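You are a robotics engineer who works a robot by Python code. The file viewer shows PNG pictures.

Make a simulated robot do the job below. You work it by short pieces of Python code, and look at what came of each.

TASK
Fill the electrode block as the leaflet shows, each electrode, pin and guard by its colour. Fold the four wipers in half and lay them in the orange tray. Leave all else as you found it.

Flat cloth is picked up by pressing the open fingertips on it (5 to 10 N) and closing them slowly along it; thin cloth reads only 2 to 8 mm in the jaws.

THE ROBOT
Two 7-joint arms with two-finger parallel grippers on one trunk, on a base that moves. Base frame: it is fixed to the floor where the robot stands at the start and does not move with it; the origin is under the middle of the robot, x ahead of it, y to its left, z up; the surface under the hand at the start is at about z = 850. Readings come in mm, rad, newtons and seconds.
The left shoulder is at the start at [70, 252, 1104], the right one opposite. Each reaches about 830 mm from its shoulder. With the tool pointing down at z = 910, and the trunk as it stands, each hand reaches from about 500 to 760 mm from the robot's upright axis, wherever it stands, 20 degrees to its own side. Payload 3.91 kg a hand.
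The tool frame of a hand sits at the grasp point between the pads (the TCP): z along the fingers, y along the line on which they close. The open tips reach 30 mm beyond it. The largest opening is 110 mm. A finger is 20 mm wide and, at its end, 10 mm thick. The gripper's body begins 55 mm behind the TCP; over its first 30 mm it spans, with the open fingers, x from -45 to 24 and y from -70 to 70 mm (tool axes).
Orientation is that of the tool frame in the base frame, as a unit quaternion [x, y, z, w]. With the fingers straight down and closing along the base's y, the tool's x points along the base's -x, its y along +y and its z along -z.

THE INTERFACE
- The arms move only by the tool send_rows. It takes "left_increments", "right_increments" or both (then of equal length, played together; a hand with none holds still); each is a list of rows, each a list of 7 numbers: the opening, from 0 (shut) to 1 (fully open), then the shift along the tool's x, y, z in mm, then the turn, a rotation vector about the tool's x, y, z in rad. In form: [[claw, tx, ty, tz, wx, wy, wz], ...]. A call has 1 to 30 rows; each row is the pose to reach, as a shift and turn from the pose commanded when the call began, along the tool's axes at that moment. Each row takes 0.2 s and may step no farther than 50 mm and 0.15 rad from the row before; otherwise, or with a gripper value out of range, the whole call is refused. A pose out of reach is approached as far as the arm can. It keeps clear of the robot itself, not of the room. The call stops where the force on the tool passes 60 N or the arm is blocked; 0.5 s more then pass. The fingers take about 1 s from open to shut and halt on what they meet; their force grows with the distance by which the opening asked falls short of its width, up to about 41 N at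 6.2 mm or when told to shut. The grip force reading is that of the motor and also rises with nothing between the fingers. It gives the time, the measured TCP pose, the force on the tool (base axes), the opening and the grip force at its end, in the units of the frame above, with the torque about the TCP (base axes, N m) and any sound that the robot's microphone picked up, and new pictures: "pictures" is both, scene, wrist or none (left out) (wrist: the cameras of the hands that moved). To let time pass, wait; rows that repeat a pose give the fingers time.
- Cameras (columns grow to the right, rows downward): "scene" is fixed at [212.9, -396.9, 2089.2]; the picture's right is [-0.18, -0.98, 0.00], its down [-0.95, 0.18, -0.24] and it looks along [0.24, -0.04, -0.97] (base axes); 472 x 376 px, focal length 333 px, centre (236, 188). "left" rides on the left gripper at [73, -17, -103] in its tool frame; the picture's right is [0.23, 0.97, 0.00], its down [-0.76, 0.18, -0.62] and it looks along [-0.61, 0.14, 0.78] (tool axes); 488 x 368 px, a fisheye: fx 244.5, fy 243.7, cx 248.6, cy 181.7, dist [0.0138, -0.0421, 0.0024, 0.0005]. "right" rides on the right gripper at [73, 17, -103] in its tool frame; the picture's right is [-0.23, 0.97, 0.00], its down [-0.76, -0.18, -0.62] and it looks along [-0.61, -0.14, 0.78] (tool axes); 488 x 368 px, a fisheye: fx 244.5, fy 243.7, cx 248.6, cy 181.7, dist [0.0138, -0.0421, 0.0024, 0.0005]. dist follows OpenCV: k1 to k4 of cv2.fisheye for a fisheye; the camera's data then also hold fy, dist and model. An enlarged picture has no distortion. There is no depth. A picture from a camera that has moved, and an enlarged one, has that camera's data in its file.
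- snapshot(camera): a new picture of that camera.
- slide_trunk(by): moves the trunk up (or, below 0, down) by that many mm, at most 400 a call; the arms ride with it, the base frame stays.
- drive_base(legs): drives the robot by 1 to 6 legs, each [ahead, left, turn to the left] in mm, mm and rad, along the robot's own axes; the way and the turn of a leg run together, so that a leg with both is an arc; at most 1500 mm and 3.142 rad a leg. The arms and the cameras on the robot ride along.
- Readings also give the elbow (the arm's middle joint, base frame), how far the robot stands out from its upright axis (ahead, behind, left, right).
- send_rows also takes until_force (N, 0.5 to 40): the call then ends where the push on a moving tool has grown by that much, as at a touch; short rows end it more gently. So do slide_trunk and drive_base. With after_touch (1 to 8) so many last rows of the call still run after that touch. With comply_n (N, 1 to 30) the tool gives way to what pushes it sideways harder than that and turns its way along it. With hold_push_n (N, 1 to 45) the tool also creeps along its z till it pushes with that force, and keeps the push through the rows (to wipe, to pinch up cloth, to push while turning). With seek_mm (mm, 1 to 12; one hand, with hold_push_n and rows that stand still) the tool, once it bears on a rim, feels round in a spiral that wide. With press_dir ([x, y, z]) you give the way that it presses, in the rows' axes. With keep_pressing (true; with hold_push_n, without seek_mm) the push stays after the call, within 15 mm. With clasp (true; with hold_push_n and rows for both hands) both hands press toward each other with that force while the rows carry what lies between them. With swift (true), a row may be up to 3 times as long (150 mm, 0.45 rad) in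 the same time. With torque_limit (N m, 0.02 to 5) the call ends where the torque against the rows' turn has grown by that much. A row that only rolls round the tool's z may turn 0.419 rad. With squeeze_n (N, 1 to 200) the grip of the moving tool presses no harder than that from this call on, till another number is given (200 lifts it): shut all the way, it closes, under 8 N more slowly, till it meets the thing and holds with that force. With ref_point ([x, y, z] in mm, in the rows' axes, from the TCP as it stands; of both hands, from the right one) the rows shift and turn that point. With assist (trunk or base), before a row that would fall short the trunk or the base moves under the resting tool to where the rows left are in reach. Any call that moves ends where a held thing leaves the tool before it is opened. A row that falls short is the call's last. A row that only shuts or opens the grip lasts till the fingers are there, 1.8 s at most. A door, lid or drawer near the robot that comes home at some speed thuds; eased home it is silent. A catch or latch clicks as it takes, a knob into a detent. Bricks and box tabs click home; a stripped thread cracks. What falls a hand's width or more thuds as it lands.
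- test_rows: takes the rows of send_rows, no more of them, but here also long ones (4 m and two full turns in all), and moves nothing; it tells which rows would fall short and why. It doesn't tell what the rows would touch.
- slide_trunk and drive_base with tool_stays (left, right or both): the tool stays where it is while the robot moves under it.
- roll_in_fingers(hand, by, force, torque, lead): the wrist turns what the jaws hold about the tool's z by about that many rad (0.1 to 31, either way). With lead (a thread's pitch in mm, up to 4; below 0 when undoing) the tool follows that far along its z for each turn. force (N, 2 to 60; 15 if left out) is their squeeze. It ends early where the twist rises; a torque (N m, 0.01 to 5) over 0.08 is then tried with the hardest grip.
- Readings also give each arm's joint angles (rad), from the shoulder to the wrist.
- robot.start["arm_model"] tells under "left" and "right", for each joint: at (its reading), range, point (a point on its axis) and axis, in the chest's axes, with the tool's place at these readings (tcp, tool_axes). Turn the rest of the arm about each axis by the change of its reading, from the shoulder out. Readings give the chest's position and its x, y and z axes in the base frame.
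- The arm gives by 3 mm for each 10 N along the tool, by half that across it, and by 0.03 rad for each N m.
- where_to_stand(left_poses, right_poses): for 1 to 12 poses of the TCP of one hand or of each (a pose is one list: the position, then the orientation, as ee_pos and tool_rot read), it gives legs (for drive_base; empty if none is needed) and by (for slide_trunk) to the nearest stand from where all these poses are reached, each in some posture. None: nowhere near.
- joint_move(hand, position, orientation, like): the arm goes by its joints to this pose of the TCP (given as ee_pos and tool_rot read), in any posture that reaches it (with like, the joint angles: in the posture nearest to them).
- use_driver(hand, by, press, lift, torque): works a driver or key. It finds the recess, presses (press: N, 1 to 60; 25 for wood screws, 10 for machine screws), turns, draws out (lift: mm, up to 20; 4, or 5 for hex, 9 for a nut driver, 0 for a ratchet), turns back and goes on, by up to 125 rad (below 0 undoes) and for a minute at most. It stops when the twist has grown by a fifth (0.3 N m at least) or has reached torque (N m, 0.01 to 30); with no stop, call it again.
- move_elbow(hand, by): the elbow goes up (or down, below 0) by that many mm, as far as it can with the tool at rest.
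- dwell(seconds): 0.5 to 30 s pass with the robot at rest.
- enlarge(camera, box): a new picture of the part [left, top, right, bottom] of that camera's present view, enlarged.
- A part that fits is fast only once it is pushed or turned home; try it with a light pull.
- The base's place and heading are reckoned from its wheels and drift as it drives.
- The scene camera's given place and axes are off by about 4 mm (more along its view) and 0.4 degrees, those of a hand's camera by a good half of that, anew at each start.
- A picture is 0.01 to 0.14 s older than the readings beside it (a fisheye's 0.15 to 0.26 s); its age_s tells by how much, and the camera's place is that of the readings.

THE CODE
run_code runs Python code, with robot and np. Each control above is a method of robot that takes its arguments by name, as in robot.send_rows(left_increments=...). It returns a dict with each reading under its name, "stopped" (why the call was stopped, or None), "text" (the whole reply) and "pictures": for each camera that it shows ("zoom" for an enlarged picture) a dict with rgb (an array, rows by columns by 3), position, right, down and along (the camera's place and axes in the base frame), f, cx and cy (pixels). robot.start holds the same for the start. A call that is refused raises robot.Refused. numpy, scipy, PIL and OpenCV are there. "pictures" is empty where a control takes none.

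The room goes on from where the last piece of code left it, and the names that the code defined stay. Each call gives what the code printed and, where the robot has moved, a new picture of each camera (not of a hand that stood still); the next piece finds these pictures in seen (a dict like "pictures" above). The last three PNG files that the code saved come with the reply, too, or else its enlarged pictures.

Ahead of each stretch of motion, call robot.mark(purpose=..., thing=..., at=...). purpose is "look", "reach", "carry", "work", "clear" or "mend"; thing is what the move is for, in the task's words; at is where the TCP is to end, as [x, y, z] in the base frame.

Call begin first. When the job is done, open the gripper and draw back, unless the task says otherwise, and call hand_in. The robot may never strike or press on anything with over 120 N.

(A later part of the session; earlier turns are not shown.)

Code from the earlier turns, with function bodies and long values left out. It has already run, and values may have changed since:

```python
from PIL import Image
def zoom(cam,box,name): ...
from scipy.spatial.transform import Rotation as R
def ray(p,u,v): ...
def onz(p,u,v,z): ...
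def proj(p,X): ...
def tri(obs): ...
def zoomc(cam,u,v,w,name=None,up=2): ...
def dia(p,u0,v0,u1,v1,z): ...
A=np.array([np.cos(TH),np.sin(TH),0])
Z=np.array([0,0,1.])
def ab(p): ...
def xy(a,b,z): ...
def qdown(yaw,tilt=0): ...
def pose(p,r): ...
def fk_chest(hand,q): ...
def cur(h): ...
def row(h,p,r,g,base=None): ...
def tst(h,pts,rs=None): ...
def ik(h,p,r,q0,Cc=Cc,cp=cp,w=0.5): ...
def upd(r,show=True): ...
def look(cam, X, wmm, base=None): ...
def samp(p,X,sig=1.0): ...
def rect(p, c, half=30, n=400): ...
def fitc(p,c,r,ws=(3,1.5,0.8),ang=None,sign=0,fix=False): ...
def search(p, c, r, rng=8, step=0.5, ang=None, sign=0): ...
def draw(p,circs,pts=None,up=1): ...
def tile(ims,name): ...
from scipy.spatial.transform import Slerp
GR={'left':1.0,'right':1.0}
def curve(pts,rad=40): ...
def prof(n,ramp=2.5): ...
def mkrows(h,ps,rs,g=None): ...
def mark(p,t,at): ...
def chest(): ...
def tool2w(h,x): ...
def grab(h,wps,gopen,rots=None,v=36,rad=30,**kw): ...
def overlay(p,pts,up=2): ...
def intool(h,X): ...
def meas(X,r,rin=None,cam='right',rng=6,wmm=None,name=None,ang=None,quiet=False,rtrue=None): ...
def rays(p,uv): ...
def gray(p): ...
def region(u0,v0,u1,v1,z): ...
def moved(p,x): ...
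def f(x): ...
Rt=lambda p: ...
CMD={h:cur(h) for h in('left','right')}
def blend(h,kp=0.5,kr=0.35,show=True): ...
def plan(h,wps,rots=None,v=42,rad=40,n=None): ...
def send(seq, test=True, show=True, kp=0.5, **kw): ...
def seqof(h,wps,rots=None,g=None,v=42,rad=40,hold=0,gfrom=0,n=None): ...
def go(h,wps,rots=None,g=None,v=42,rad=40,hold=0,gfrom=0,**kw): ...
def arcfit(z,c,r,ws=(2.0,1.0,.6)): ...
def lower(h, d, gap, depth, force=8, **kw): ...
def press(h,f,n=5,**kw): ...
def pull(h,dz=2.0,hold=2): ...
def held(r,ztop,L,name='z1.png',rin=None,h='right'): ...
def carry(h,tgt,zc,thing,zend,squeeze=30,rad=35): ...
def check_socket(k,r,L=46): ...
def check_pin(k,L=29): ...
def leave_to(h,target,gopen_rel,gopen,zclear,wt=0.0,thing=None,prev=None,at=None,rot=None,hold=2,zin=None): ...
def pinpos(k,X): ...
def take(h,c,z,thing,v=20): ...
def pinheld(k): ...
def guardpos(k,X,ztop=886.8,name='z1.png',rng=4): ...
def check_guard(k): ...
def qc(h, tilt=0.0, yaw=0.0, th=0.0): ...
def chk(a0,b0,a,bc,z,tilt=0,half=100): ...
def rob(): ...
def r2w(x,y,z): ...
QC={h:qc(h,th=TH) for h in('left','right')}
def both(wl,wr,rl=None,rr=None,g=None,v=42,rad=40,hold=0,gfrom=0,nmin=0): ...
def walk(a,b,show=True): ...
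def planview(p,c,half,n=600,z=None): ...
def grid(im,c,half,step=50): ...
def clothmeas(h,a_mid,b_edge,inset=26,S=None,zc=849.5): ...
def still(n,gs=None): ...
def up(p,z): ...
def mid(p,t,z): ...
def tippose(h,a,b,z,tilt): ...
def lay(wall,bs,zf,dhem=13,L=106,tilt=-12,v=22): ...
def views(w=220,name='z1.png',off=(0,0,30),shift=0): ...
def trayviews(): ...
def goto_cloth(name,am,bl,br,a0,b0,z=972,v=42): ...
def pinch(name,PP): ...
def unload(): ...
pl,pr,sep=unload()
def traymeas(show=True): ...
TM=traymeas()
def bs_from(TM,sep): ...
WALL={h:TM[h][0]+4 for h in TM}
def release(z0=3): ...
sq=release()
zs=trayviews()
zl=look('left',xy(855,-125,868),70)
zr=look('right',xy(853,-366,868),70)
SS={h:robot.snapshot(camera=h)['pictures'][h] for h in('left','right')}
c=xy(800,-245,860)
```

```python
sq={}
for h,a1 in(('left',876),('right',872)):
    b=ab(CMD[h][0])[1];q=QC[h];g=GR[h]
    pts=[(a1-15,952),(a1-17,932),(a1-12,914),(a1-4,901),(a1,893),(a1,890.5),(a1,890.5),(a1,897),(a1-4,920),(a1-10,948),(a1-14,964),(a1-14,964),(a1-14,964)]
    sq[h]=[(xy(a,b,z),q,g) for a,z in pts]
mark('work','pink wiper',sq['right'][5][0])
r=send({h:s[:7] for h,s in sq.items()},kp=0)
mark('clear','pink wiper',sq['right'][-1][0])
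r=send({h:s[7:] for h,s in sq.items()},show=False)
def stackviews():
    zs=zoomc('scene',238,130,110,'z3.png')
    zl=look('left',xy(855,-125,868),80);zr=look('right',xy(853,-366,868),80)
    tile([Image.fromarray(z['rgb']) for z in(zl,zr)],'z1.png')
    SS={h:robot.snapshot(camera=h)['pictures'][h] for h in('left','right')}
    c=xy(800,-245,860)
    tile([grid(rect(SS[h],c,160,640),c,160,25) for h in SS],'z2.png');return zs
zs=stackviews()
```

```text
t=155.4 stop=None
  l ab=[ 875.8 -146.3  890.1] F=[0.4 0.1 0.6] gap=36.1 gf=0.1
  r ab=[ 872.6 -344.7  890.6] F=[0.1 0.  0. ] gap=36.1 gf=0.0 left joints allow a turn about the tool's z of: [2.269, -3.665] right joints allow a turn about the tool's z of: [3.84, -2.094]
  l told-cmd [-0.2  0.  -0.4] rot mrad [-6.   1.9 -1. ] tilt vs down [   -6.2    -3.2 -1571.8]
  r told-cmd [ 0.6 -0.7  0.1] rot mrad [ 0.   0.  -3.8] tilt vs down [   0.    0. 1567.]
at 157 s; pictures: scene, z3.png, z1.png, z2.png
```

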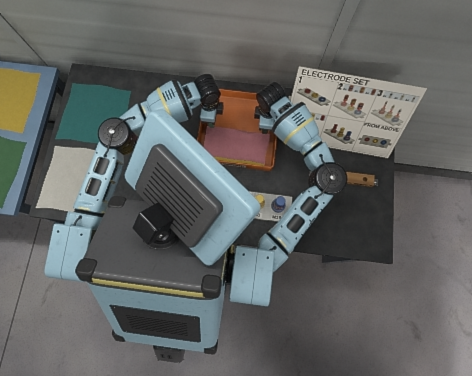

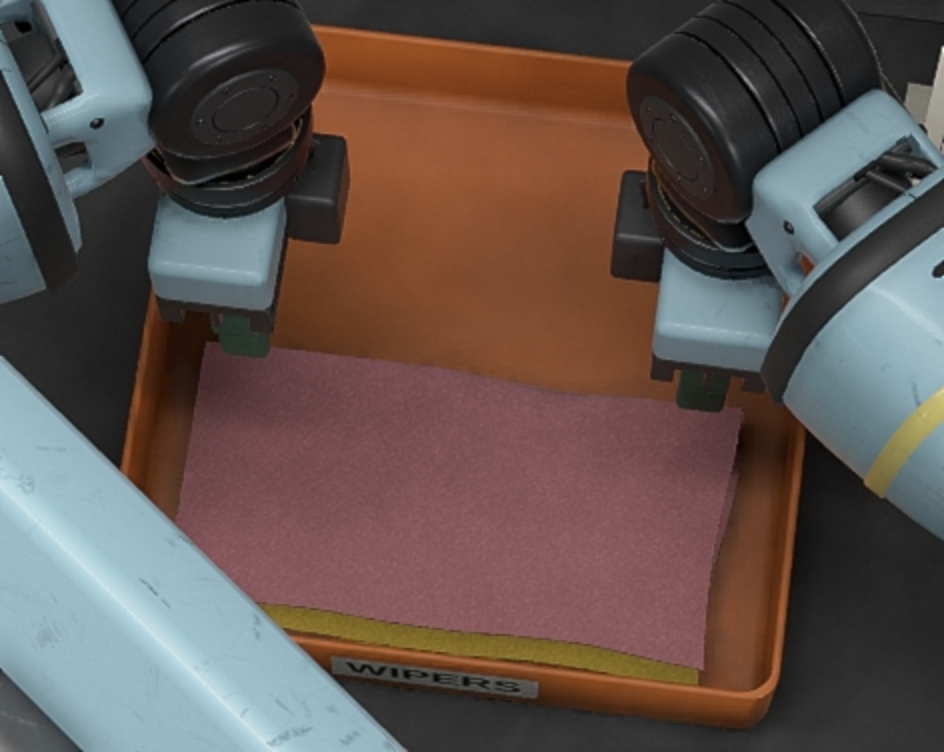

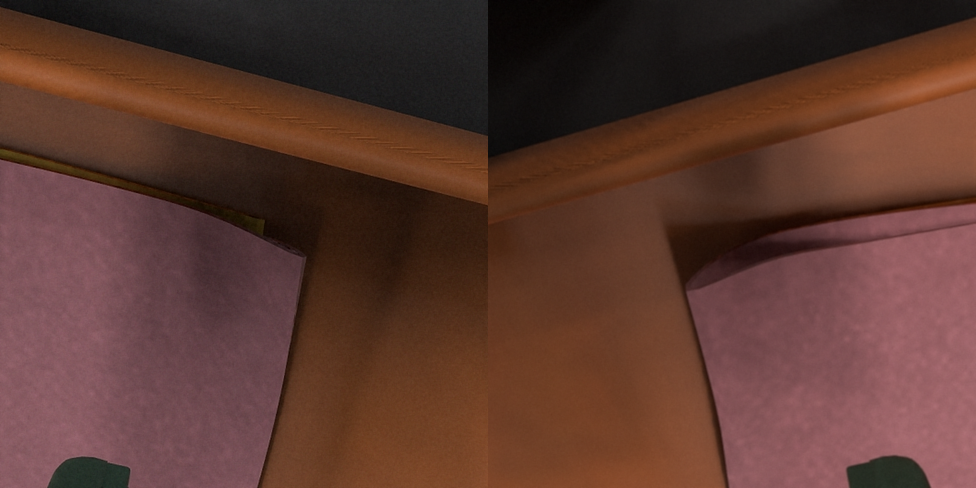

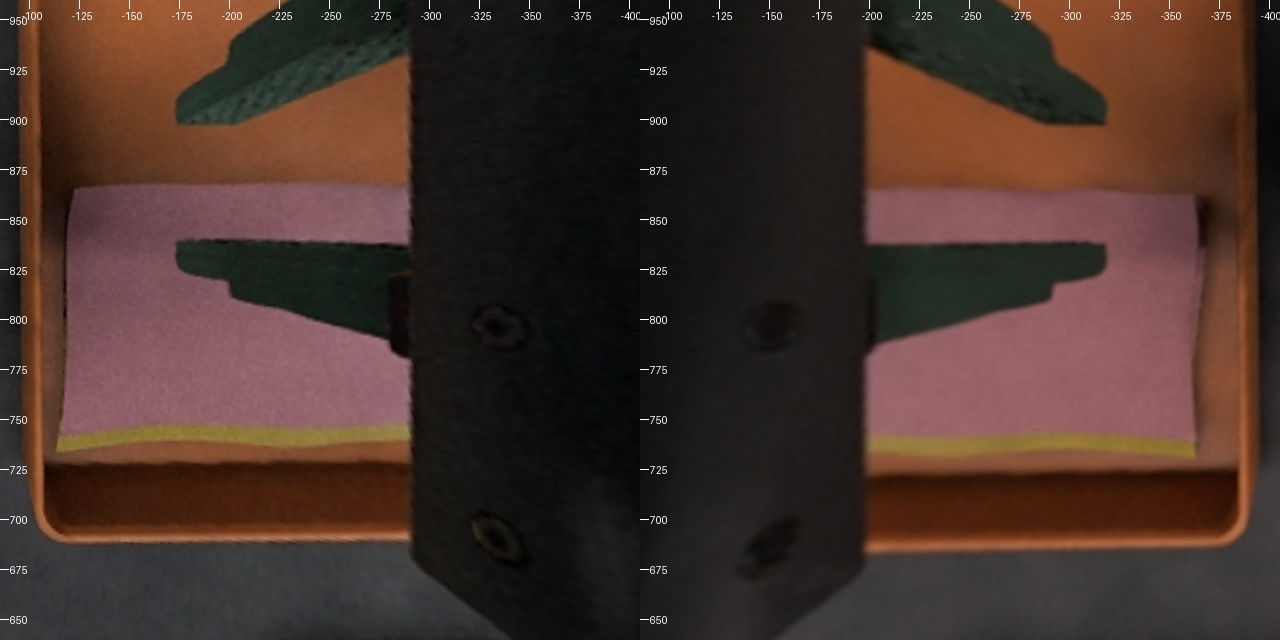

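```python
SS=goto_cloth('teal wiper',864,442,246,272,178)
PP={'left':clothmeas('left',864,468,S=SS['left']),'right':clothmeas('right',860,220,S=SS['right'])}
zs=zoomc('scene',238,130,110,'z2.png')
```

```text
t=162.1 stop=None
  l ab=[860.1 446.  971.6] F=[0.3 0.1 0. ] gap=46.2 gf=0.1
  r ab=[857.5 250.  971.3] F=[ 0.   0.3 -0.1] gap=46.2 gf=0.1
  stand [271.2 172.    0. ] 0.27
left side 470.5 near 741.0 far 987.5 len 246.5 mid 864.2
right side 218.5 near 730.0 far 981.0 len 251.0 mid 855.5
at 163 s; pictures: scene, right, left, z1.png, z2.png
```

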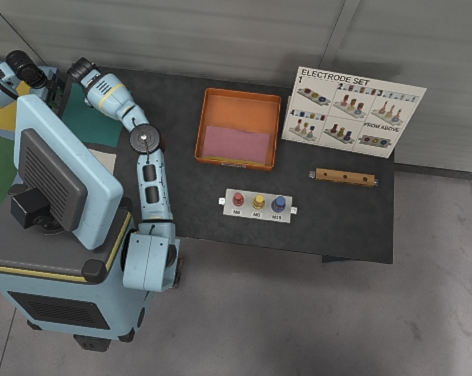

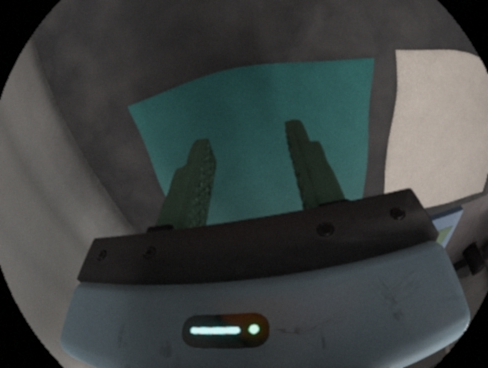

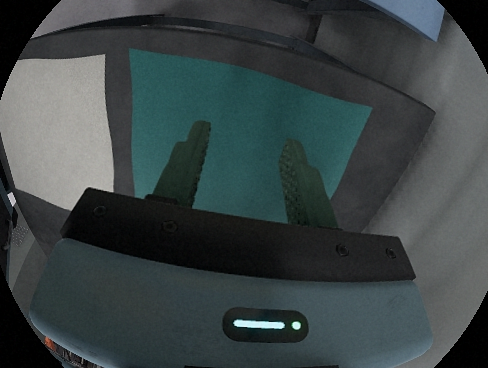

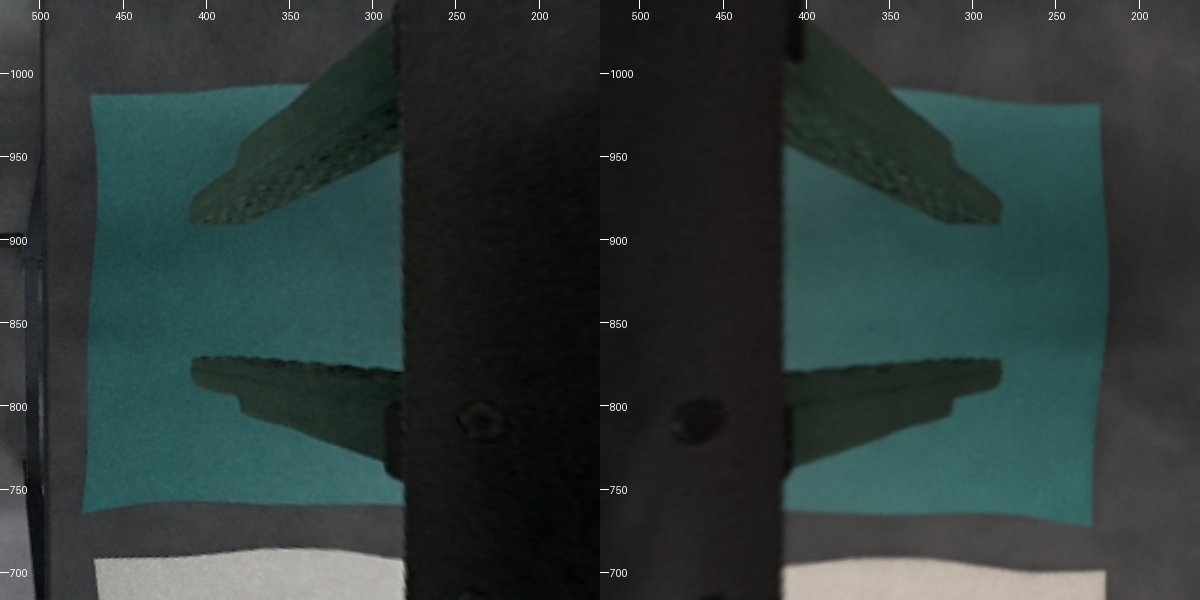

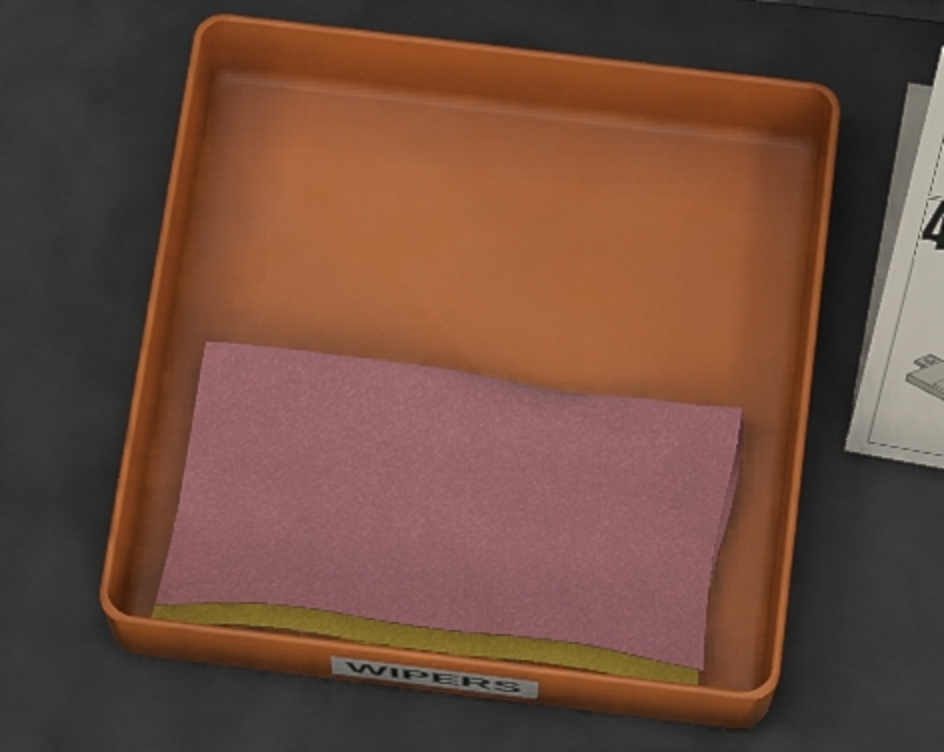

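```python
pinch('teal wiper',PP)
```

```text
t=165.1 stop=None
  l ab=[863.6 446.7 881. ] F=[-0.7  0.7  7.7] gap=46.2 gf=0.1
  r ab=[854.6 246.3 880.1] F=[1.4 0.5 7.8] gap=46.0 gf=0.0 left joints allow a turn about the tool's z of: [2.094, -3.84] right joints allow a turn about the tool's z of: [3.491, -2.443]
  l told-cmd [0. 0. 0.] rot mrad [2.7 0.4 1.2] tilt vs down [    1.5     4.7 -1569. ]
  r told-cmd [0. 0. 0.] rot mrad [ 1.3  0.6 -1.6] tilt vs down [   2.2    0.3 1569.8]
t=168.5 stop=None
  l ab=[863.8 445.9 881. ] F=[1.7 0.4 6.7] gap=2.2 gf=40.6
  r ab=[854.5 246.6 880.1] F=[-0.3  0.8  7.2] gap=2.2 gf=40.9 left joints allow a turn about the tool's z of: [2.094, -3.84] right joints allow a turn about the tool's z of: [3.491, -2.443]
  l told-cmd [0. 0. 0.] rot mrad [-1.3 -7.4  0.7] tilt vs down [    5.1    -3.7 -1569. ]
  r told-cmd [0. 0. 0.] rot mrad [ 7.3 -4.3  1.7] tilt vs down [   3.6   -8.4 1572.6]
at 169 s; pictures: scene, right, left, z1.png
```

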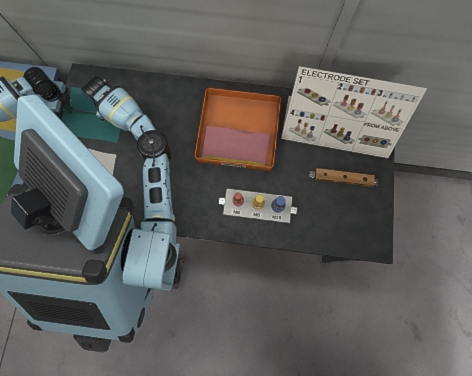

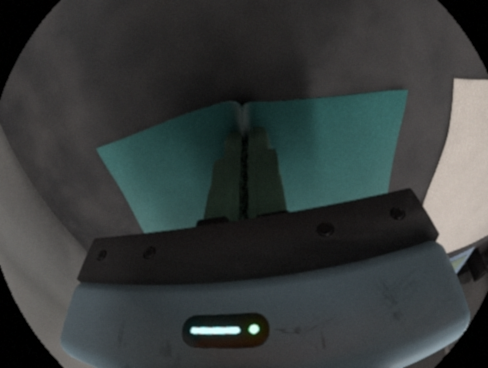

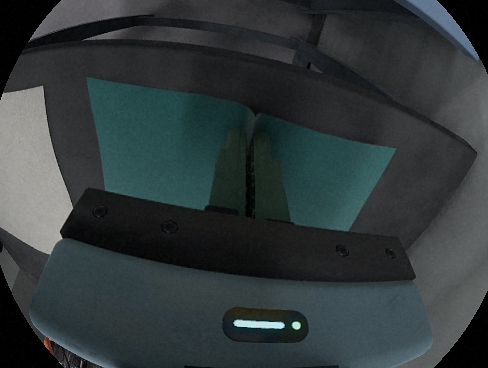

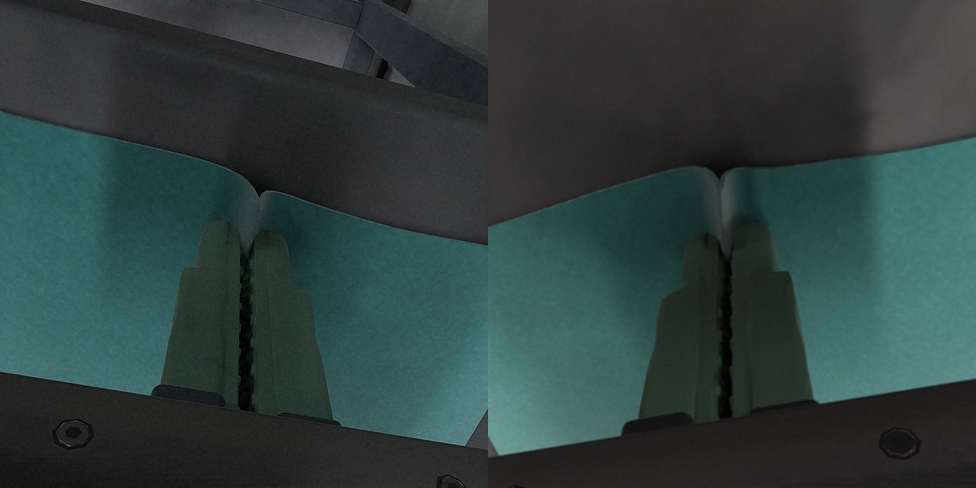

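```python
def bring(name,a0=270,b0=-125,ah=747,db=0,zf=860):
    pl,pr,sep=unload();o=ab(rob()[0]);sh=xy(o[0]-a0,o[1]-b0,0)
    tl=xy(ah,-245+db+sep/2,1046)+sh;tr=xy(ah-3,-245+db-sep/2,1046)+sh
    dv=(tl-pl);dv[2]=0;dv=dv/np.linalg.norm(dv)
    sq=both([up(pl,975),up(pl+dv*45,1046),tl],[up(pr,975),up(pr+dv*45,1046),tr],QC['left'],QC['right'],v=32,rad=[30,45])
    mark('carry',name,xy(850,-345,zf+41))
    send(sq);walk(a0,b0);upd(robot.dwell(seconds=0.5),False)
    TM=traymeas();views(w=150,off=(10,0,80));return TM,sep
TM,sep=bring('teal wiper',db=2)
```

```text
t=172.3 stop=None
  l ab=[ 748.1  152.8 1045.4] F=[-0.1 -0.1  0. ] gap=2.2 gf=40.8
  r ab=[ 745.4  -45.1 1046.5] F=[ 0.3  0.5 -0.3] gap=2.2 gf=41.1 left joints allow a turn about the tool's z of: [2.793, -3.665] right joints allow a turn about the tool's z of: [3.491, -2.443]
  l told-cmd [-0.2  0.3 -0.6] rot mrad [-1.6  1.2 -1. ] tilt vs down [   -2.2    -0.3 -1571.8]
  r told-cmd [0.1 0.2 0.5] rot mrad [-5.6 -0.9  1.8] tilt vs down [  -5.1    3.7 1572.6]
t=175.4 stop=None
  l ab=[ 748.1 -140.8 1045.4] F=[ 0.  -0.3  0.2] gap=2.2 gf=40.0
  r ab=[ 745.5 -339.  1046.5] F=[ 0.1  0.3 -0.4] gap=2.2 gf=41.1
  stand [ 274.1 -120.8    0. ] 0.22
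left outer near 716.5 side -95.0
right outer near 713.5 side -398.0
at 176 s; pictures: scene, right, left, z2.png, z1.png
```

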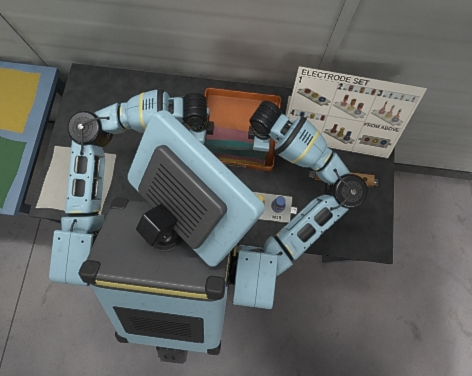

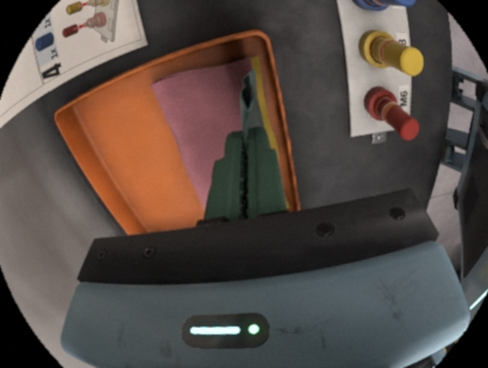

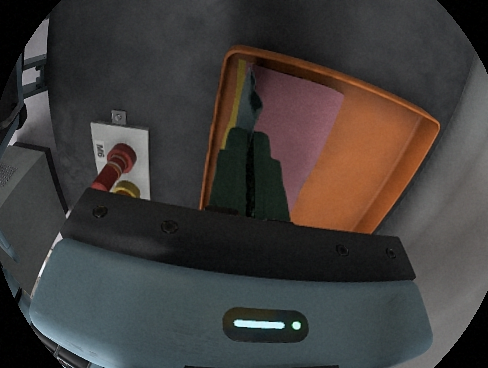

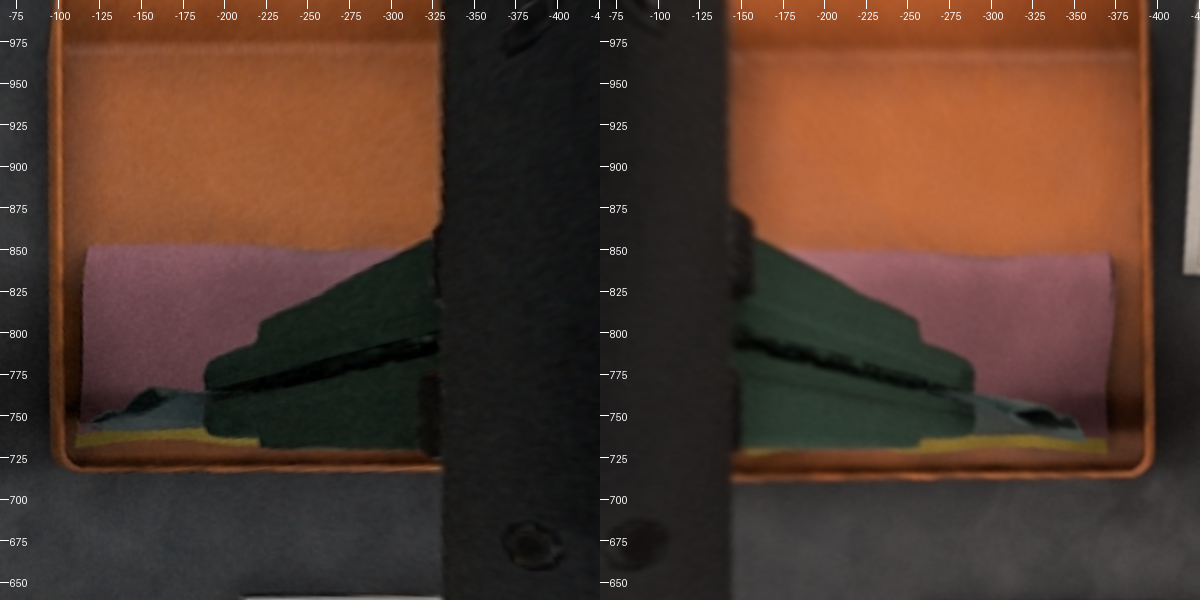

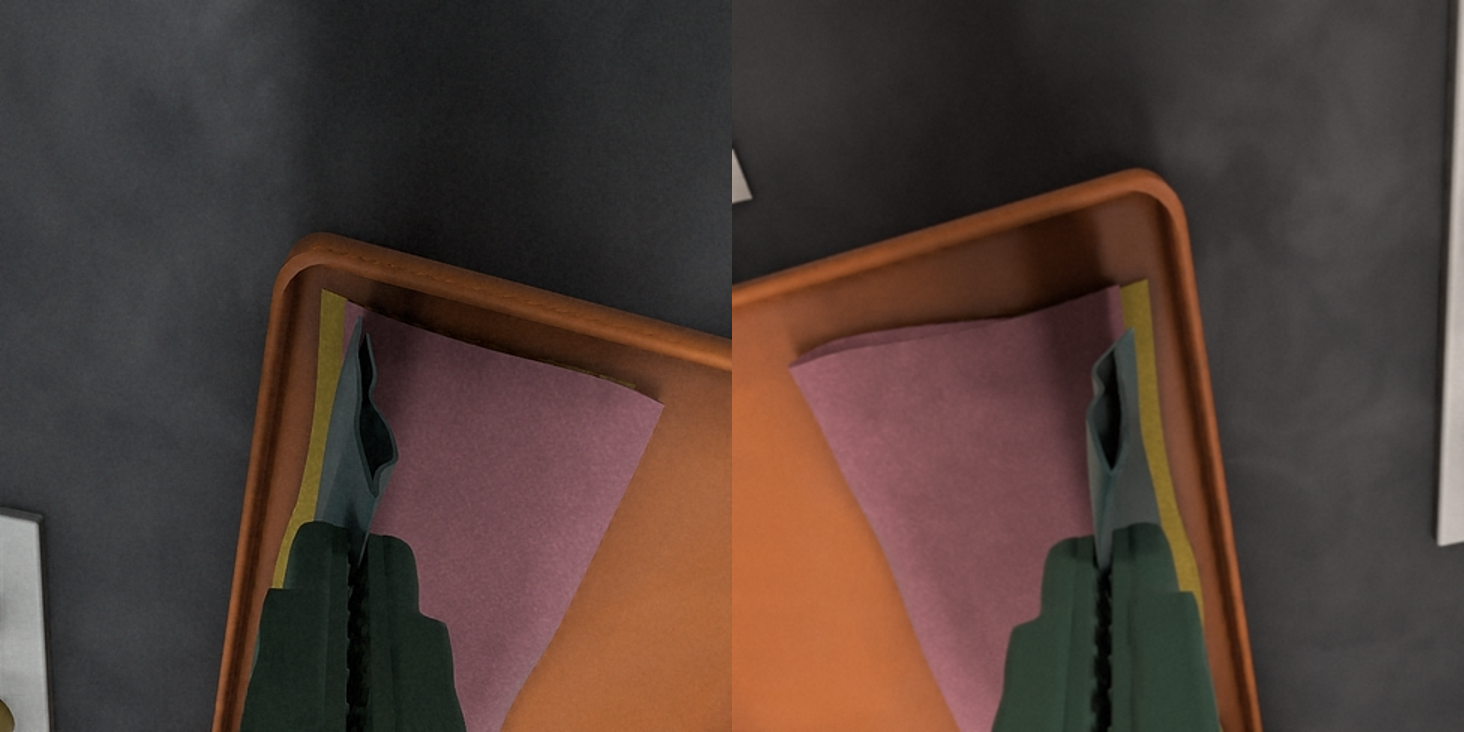

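```python
WALL={h:TM[h][0]+4 for h in TM};BS={h:v+2 for h,v in bs_from(TM,sep).items()}
sq=lay(WALL,BS,861,dhem=27);print(len(sq['left']))
mark('carry','teal wiper',sq['right'][-1][0])
r=send(sq)
views(w=130,shift=-30);zs=zoomc('scene',238,130,110,'z2.png')
```

```text
13
t=178.9 stop=None
  l ab=[ 858.1 -145.1  901.8] F=[ 0.4 -0.2  0. ] gap=2.2 gf=41.0
  r ab=[ 854.8 -342.9  902.3] F=[-0.1  0.2  0. ] gap=2.2 gf=41.4 left joints allow a turn about the tool's z of: [2.269, -3.84] right joints allow a turn about the tool's z of: [3.84, -2.094]
  l told-cmd [-1.7  1.  -0.5] rot mrad [ 1.7 -2.7 -1.3] tilt vs down [ -160.9   163.8 -1565.8]
  r told-cmd [-1.9  1.  -0. ] rot mrad [-4.5 -5.1  4.9] tilt vs down [ 156.6  164.4 1569.3]
at 179 s; pictures: scene, right, left, z1.png, z2.png
```

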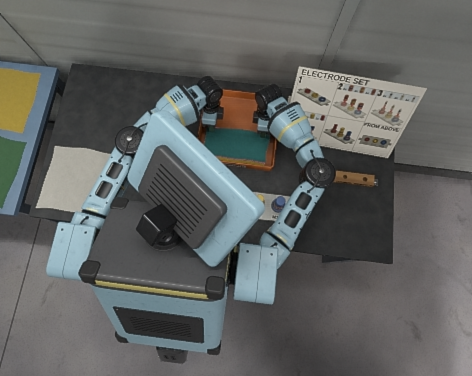

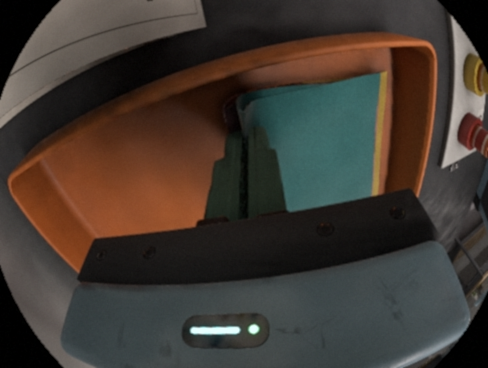

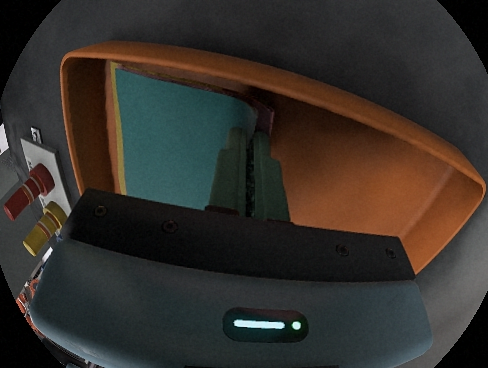

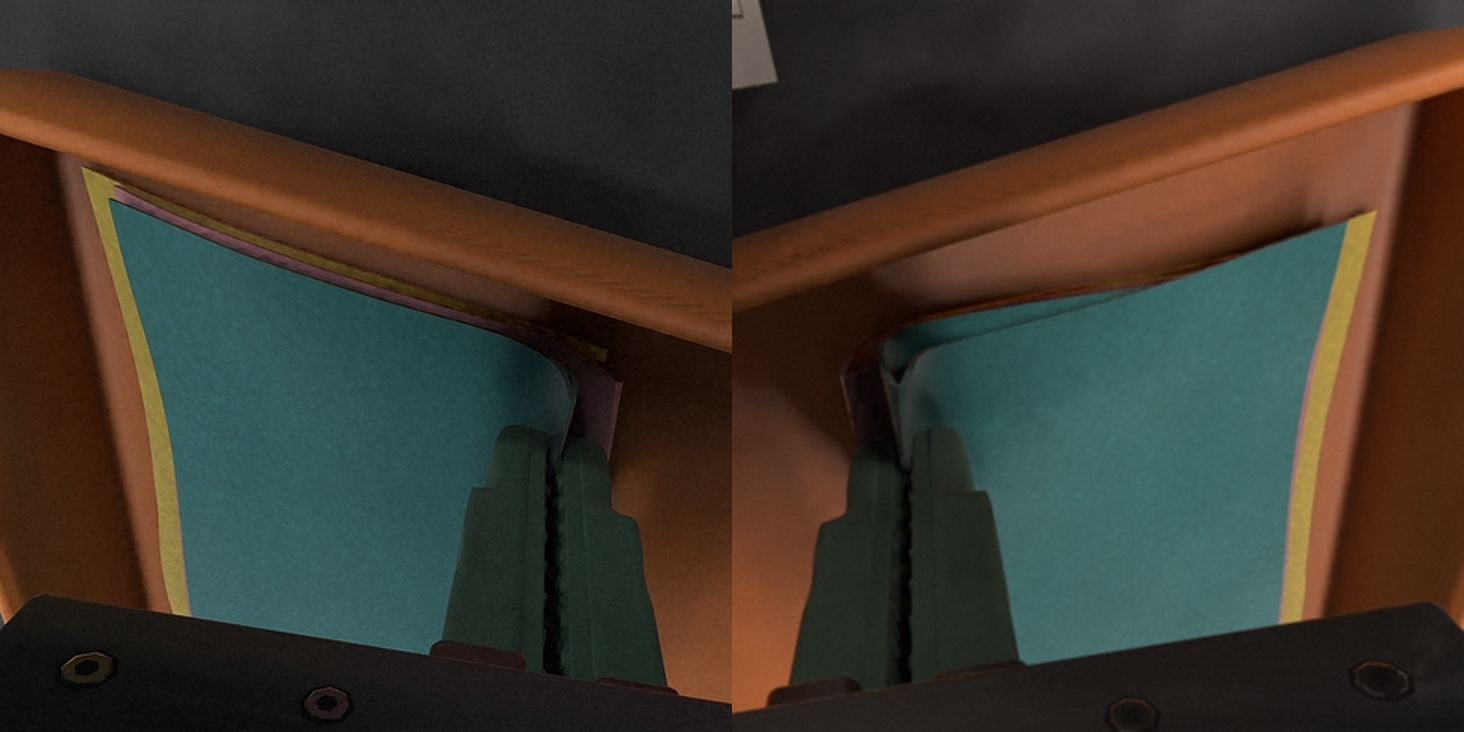

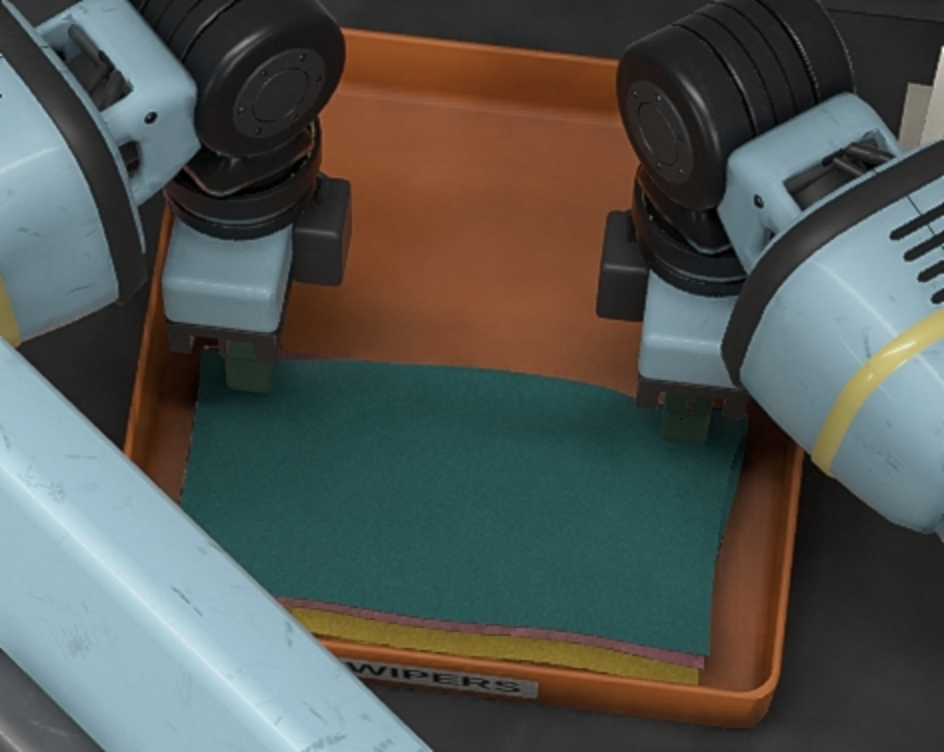

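```python
def release_smooth(zpat):
    sq={}
    for h in('left','right'):
        p,r=CMD[h];a,b,z=ab(p+r.apply([0,0,30]))
        pts=[(1,z+2,-12,14),(5,z+3,-11,26),(13,z+2,-7,26),(21,(z+zpat)/2,-3,26),(26,zpat+1,0,26),(26,zpat,0,26),(26,zpat+6,0,26),(22,zpat+28,0,26),(15,zpat+55,0,32),(10,936,0,38),(10,936,0,38),(10,936,0,38)]
        sq[h]=[(*tippose(h,a+da,b,zz,t),g/110) for da,zz,t,g in pts]
    return sq
sq=release_smooth(863);mark('clear','teal wiper',sq['right'][-1][0])
r=send(sq);zs=stackviews()
```

```text
t=181.4 stop=None
  l ab=[ 862.6 -144.7  966.1] F=[ 0.3 -0.1 -0.1] gap=38.1 gf=0.1
  r ab=[ 859.9 -343.2  966.7] F=[ 0.   0.1 -0.2] gap=38.4 gf=0.1 left joints allow a turn about the tool's z of: [2.443, -3.665] right joints allow a turn about the tool's z of: [3.665, -2.094]
  l told-cmd [-0.1  0.9  0.1] rot mrad [-3.2  2.4  6.2] tilt vs down [   -4.4    -0.7 -1564.6]
  r told-cmd [0.4 0.2 0.7] rot mrad [-1.6  1.2 -1. ] tilt vs down [  -0.3    2.2 1569.8]
at 181 s; pictures: scene, right, left, z3.png, z1.png, z2.png
```

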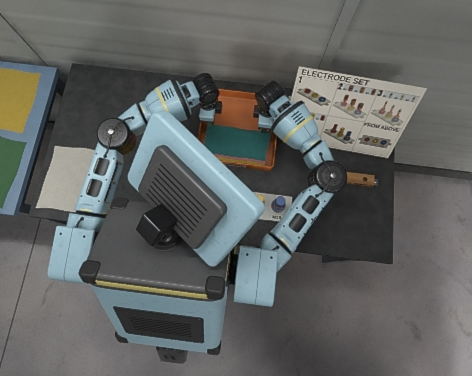

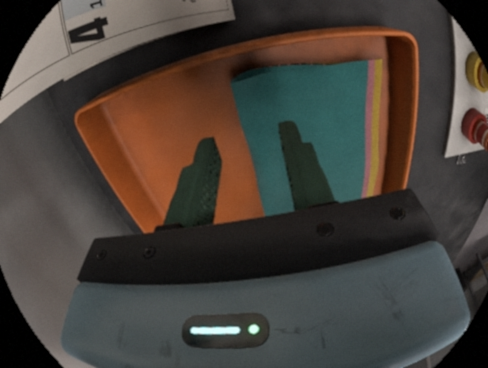

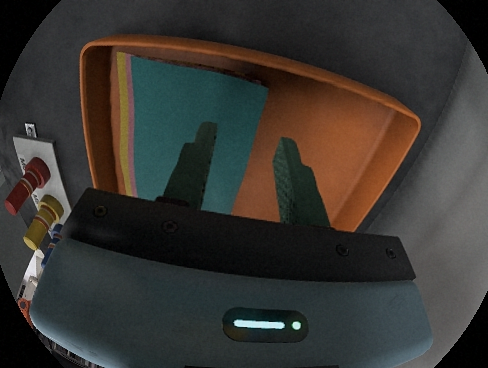

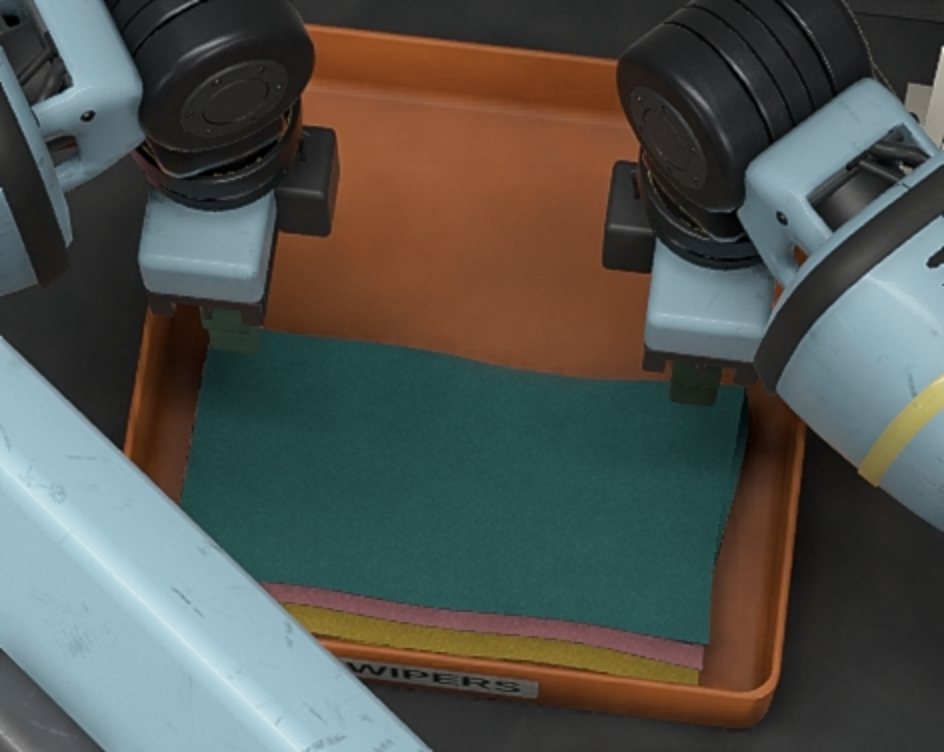

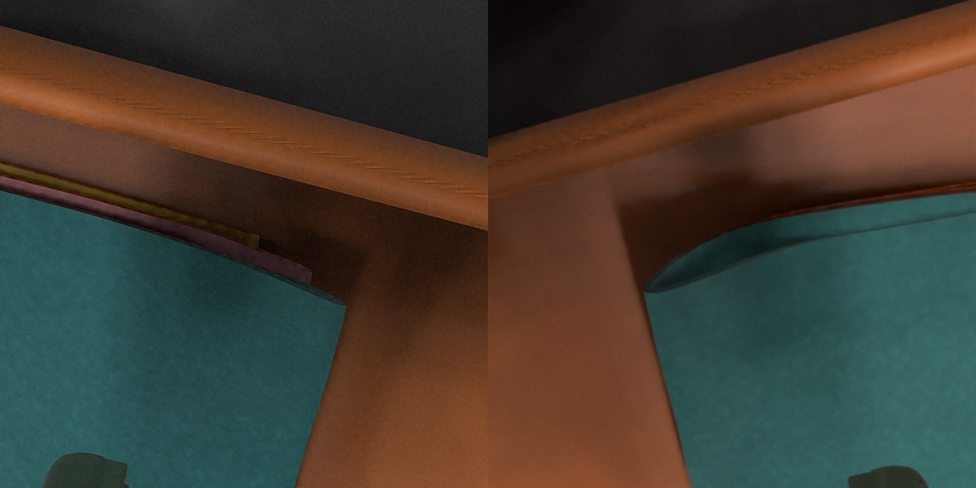

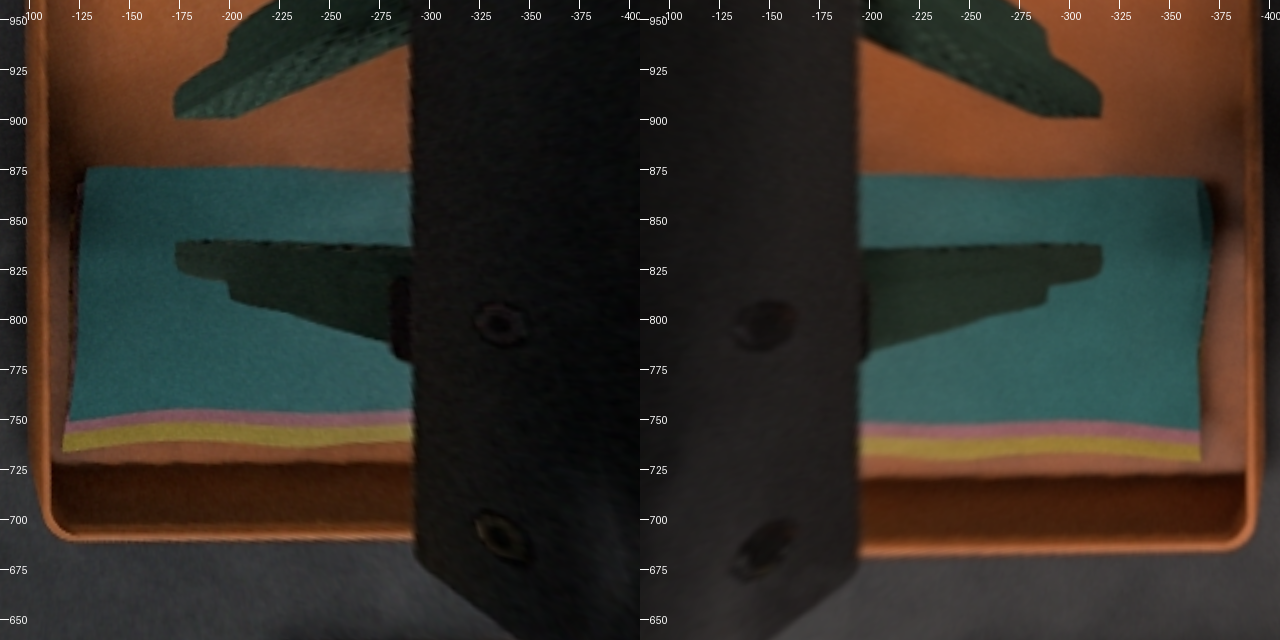

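```python
chk(205,180,586,341,880);chk(205,180,586,341,1000)
SS=goto_cloth('white wiper',584,440,242,205,180)
PP={'left':clothmeas('left',585,467,S=SS['left']),'right':clothmeas('right',577,215,S=SS['right'])}
zs=zoomc('scene',238,130,110,'z2.png')
```

```text
(205, 180, 586, 341, 880, 0)  | l e=0 m=0.20 j4 q=[2.0, 1.1, -1.6, 2.3, 1.5, -1.5, -0.4] el=[ 244.  537. 1086.] | r e=0 m=0.47 j2 q=[2.1, 0.1, -1.7, 1.8, 1.6, -1.4, 0.2] el=[ 404. -244. 1108.]
(205, 180, 586, 341, 1000, 0)  | l e=0 m=0.23 j4 q=[2.3, 1.1, -1.5, 2.3, 1.8, -1.7, -0.4] el=[ 245.  534. 1143.] | r e=0 m=0.46 j6 q=[2.3, 0.1, -1.6, 1.8, 1.8, -1.5, 0.1] el=[ 393. -247. 1190.]
t=187.3 stop=None
  l ab=[578.6 438.3 972.1] F=[ 0.5 -0.3  0.1] gap=46.0 gf=0.0
  r ab=[575.7 240.  972.5] F=[ 0.   0.3 -0.3] gap=46.4 gf=0.0
  stand [200.2 177.9   0. ] 0.27
left side 465.5 near 462.5 far 710.0 len 247.5 mid 586.2
right side 214.5 near 449.0 far 701.0 len 252.0 mid 575.0
at 188 s; pictures: scene, right, left, z1.png, z2.png
```

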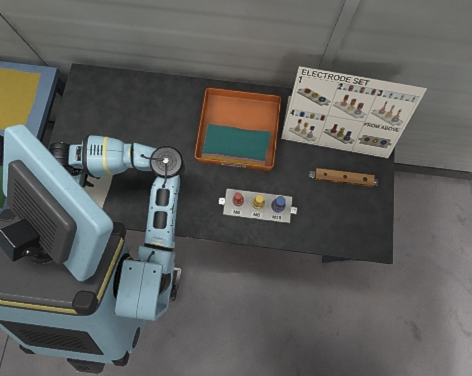

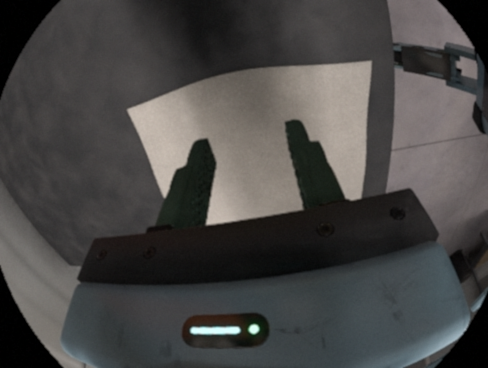

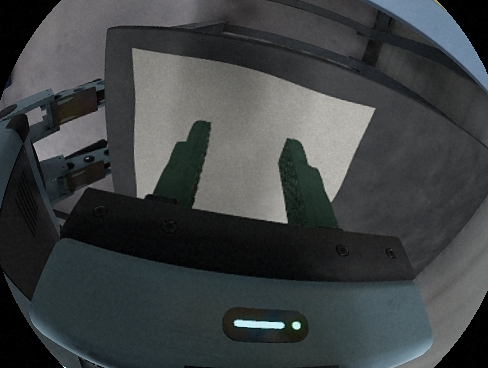

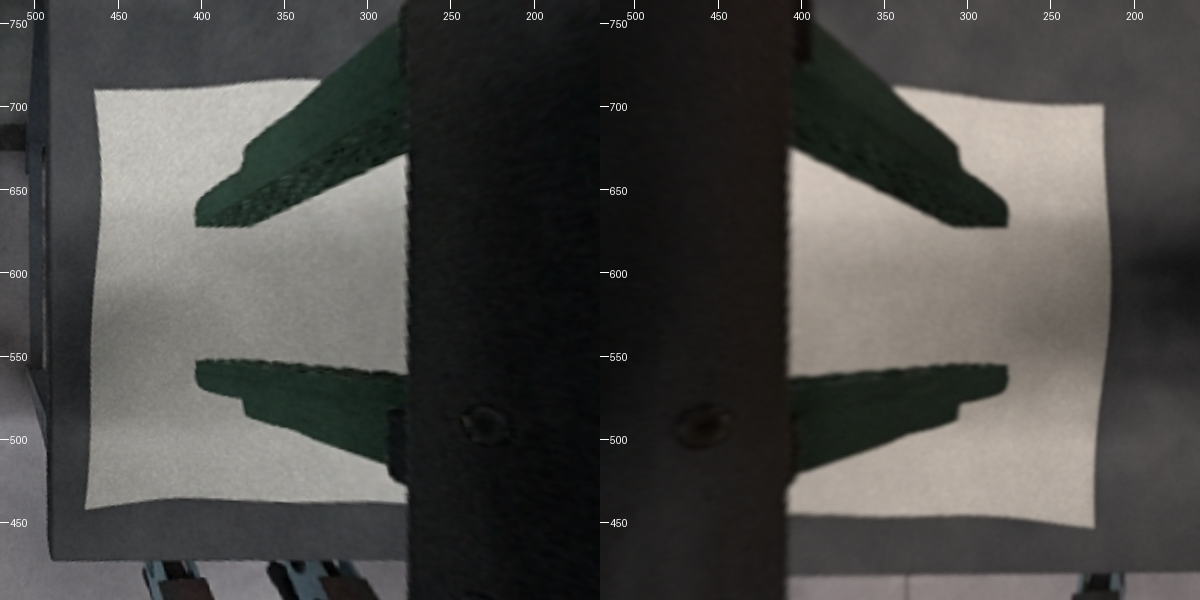

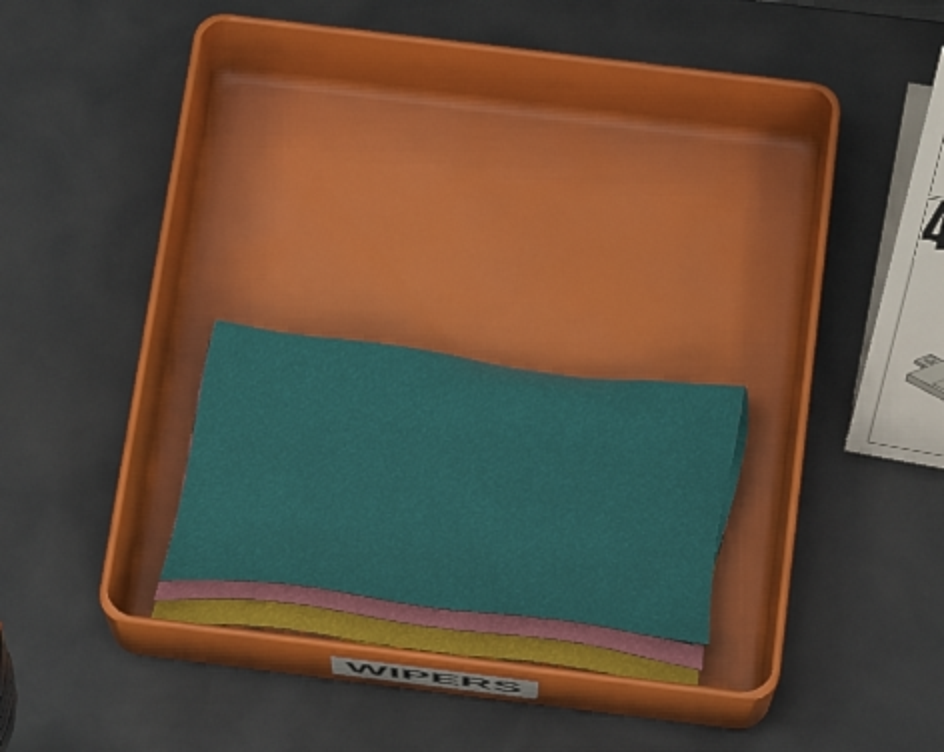

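```python
pinch('white wiper',PP)
```

```text
t=190.2 stop=None
  l ab=[586.4 439.2 880.6] F=[0.1 1.1 7.7] gap=46.0 gf=0.0
  r ab=[574.7 240.2 881. ] F=[ 0.4 -0.2  6.9] gap=46.4 gf=0.1 left joints allow a turn about the tool's z of: [2.618, -3.316] right joints allow a turn about the tool's z of: [2.967, -3.142]
  l told-cmd [0. 0. 0.] rot mrad [ 4.2 -3.2  0.3] tilt vs down [    6.2     3.2 -1571.8]
  r told-cmd [0. 0. 0.] rot mrad [ 0.2  4.7 -0.7] tilt vs down [   5.9    5.4 1569.8]
t=193.6 stop=None
  l ab=[586.4 438.7 880.7] F=[-0.5 -1.3  6.6] gap=2.2 gf=41.2
  r ab=[574.6 240.5 881. ] F=[-0.2  1.7  6.4] gap=2.4 gf=41.2 left joints allow a turn about the tool's z of: [2.618, -3.316] right joints allow a turn about the tool's z of: [2.967, -3.142]
  l told-cmd [0. 0. 0.] rot mrad [-2.4 -5.8  0.2] tilt vs down [    5.1    -3.7 -1571.8]
  r told-cmd [0. 0. 0.] rot mrad [ 2.2 -0.9  2.4] tilt vs down [   4.4    0.7 1572.6]
at 194 s; pictures: scene, right, left, z1.png
```

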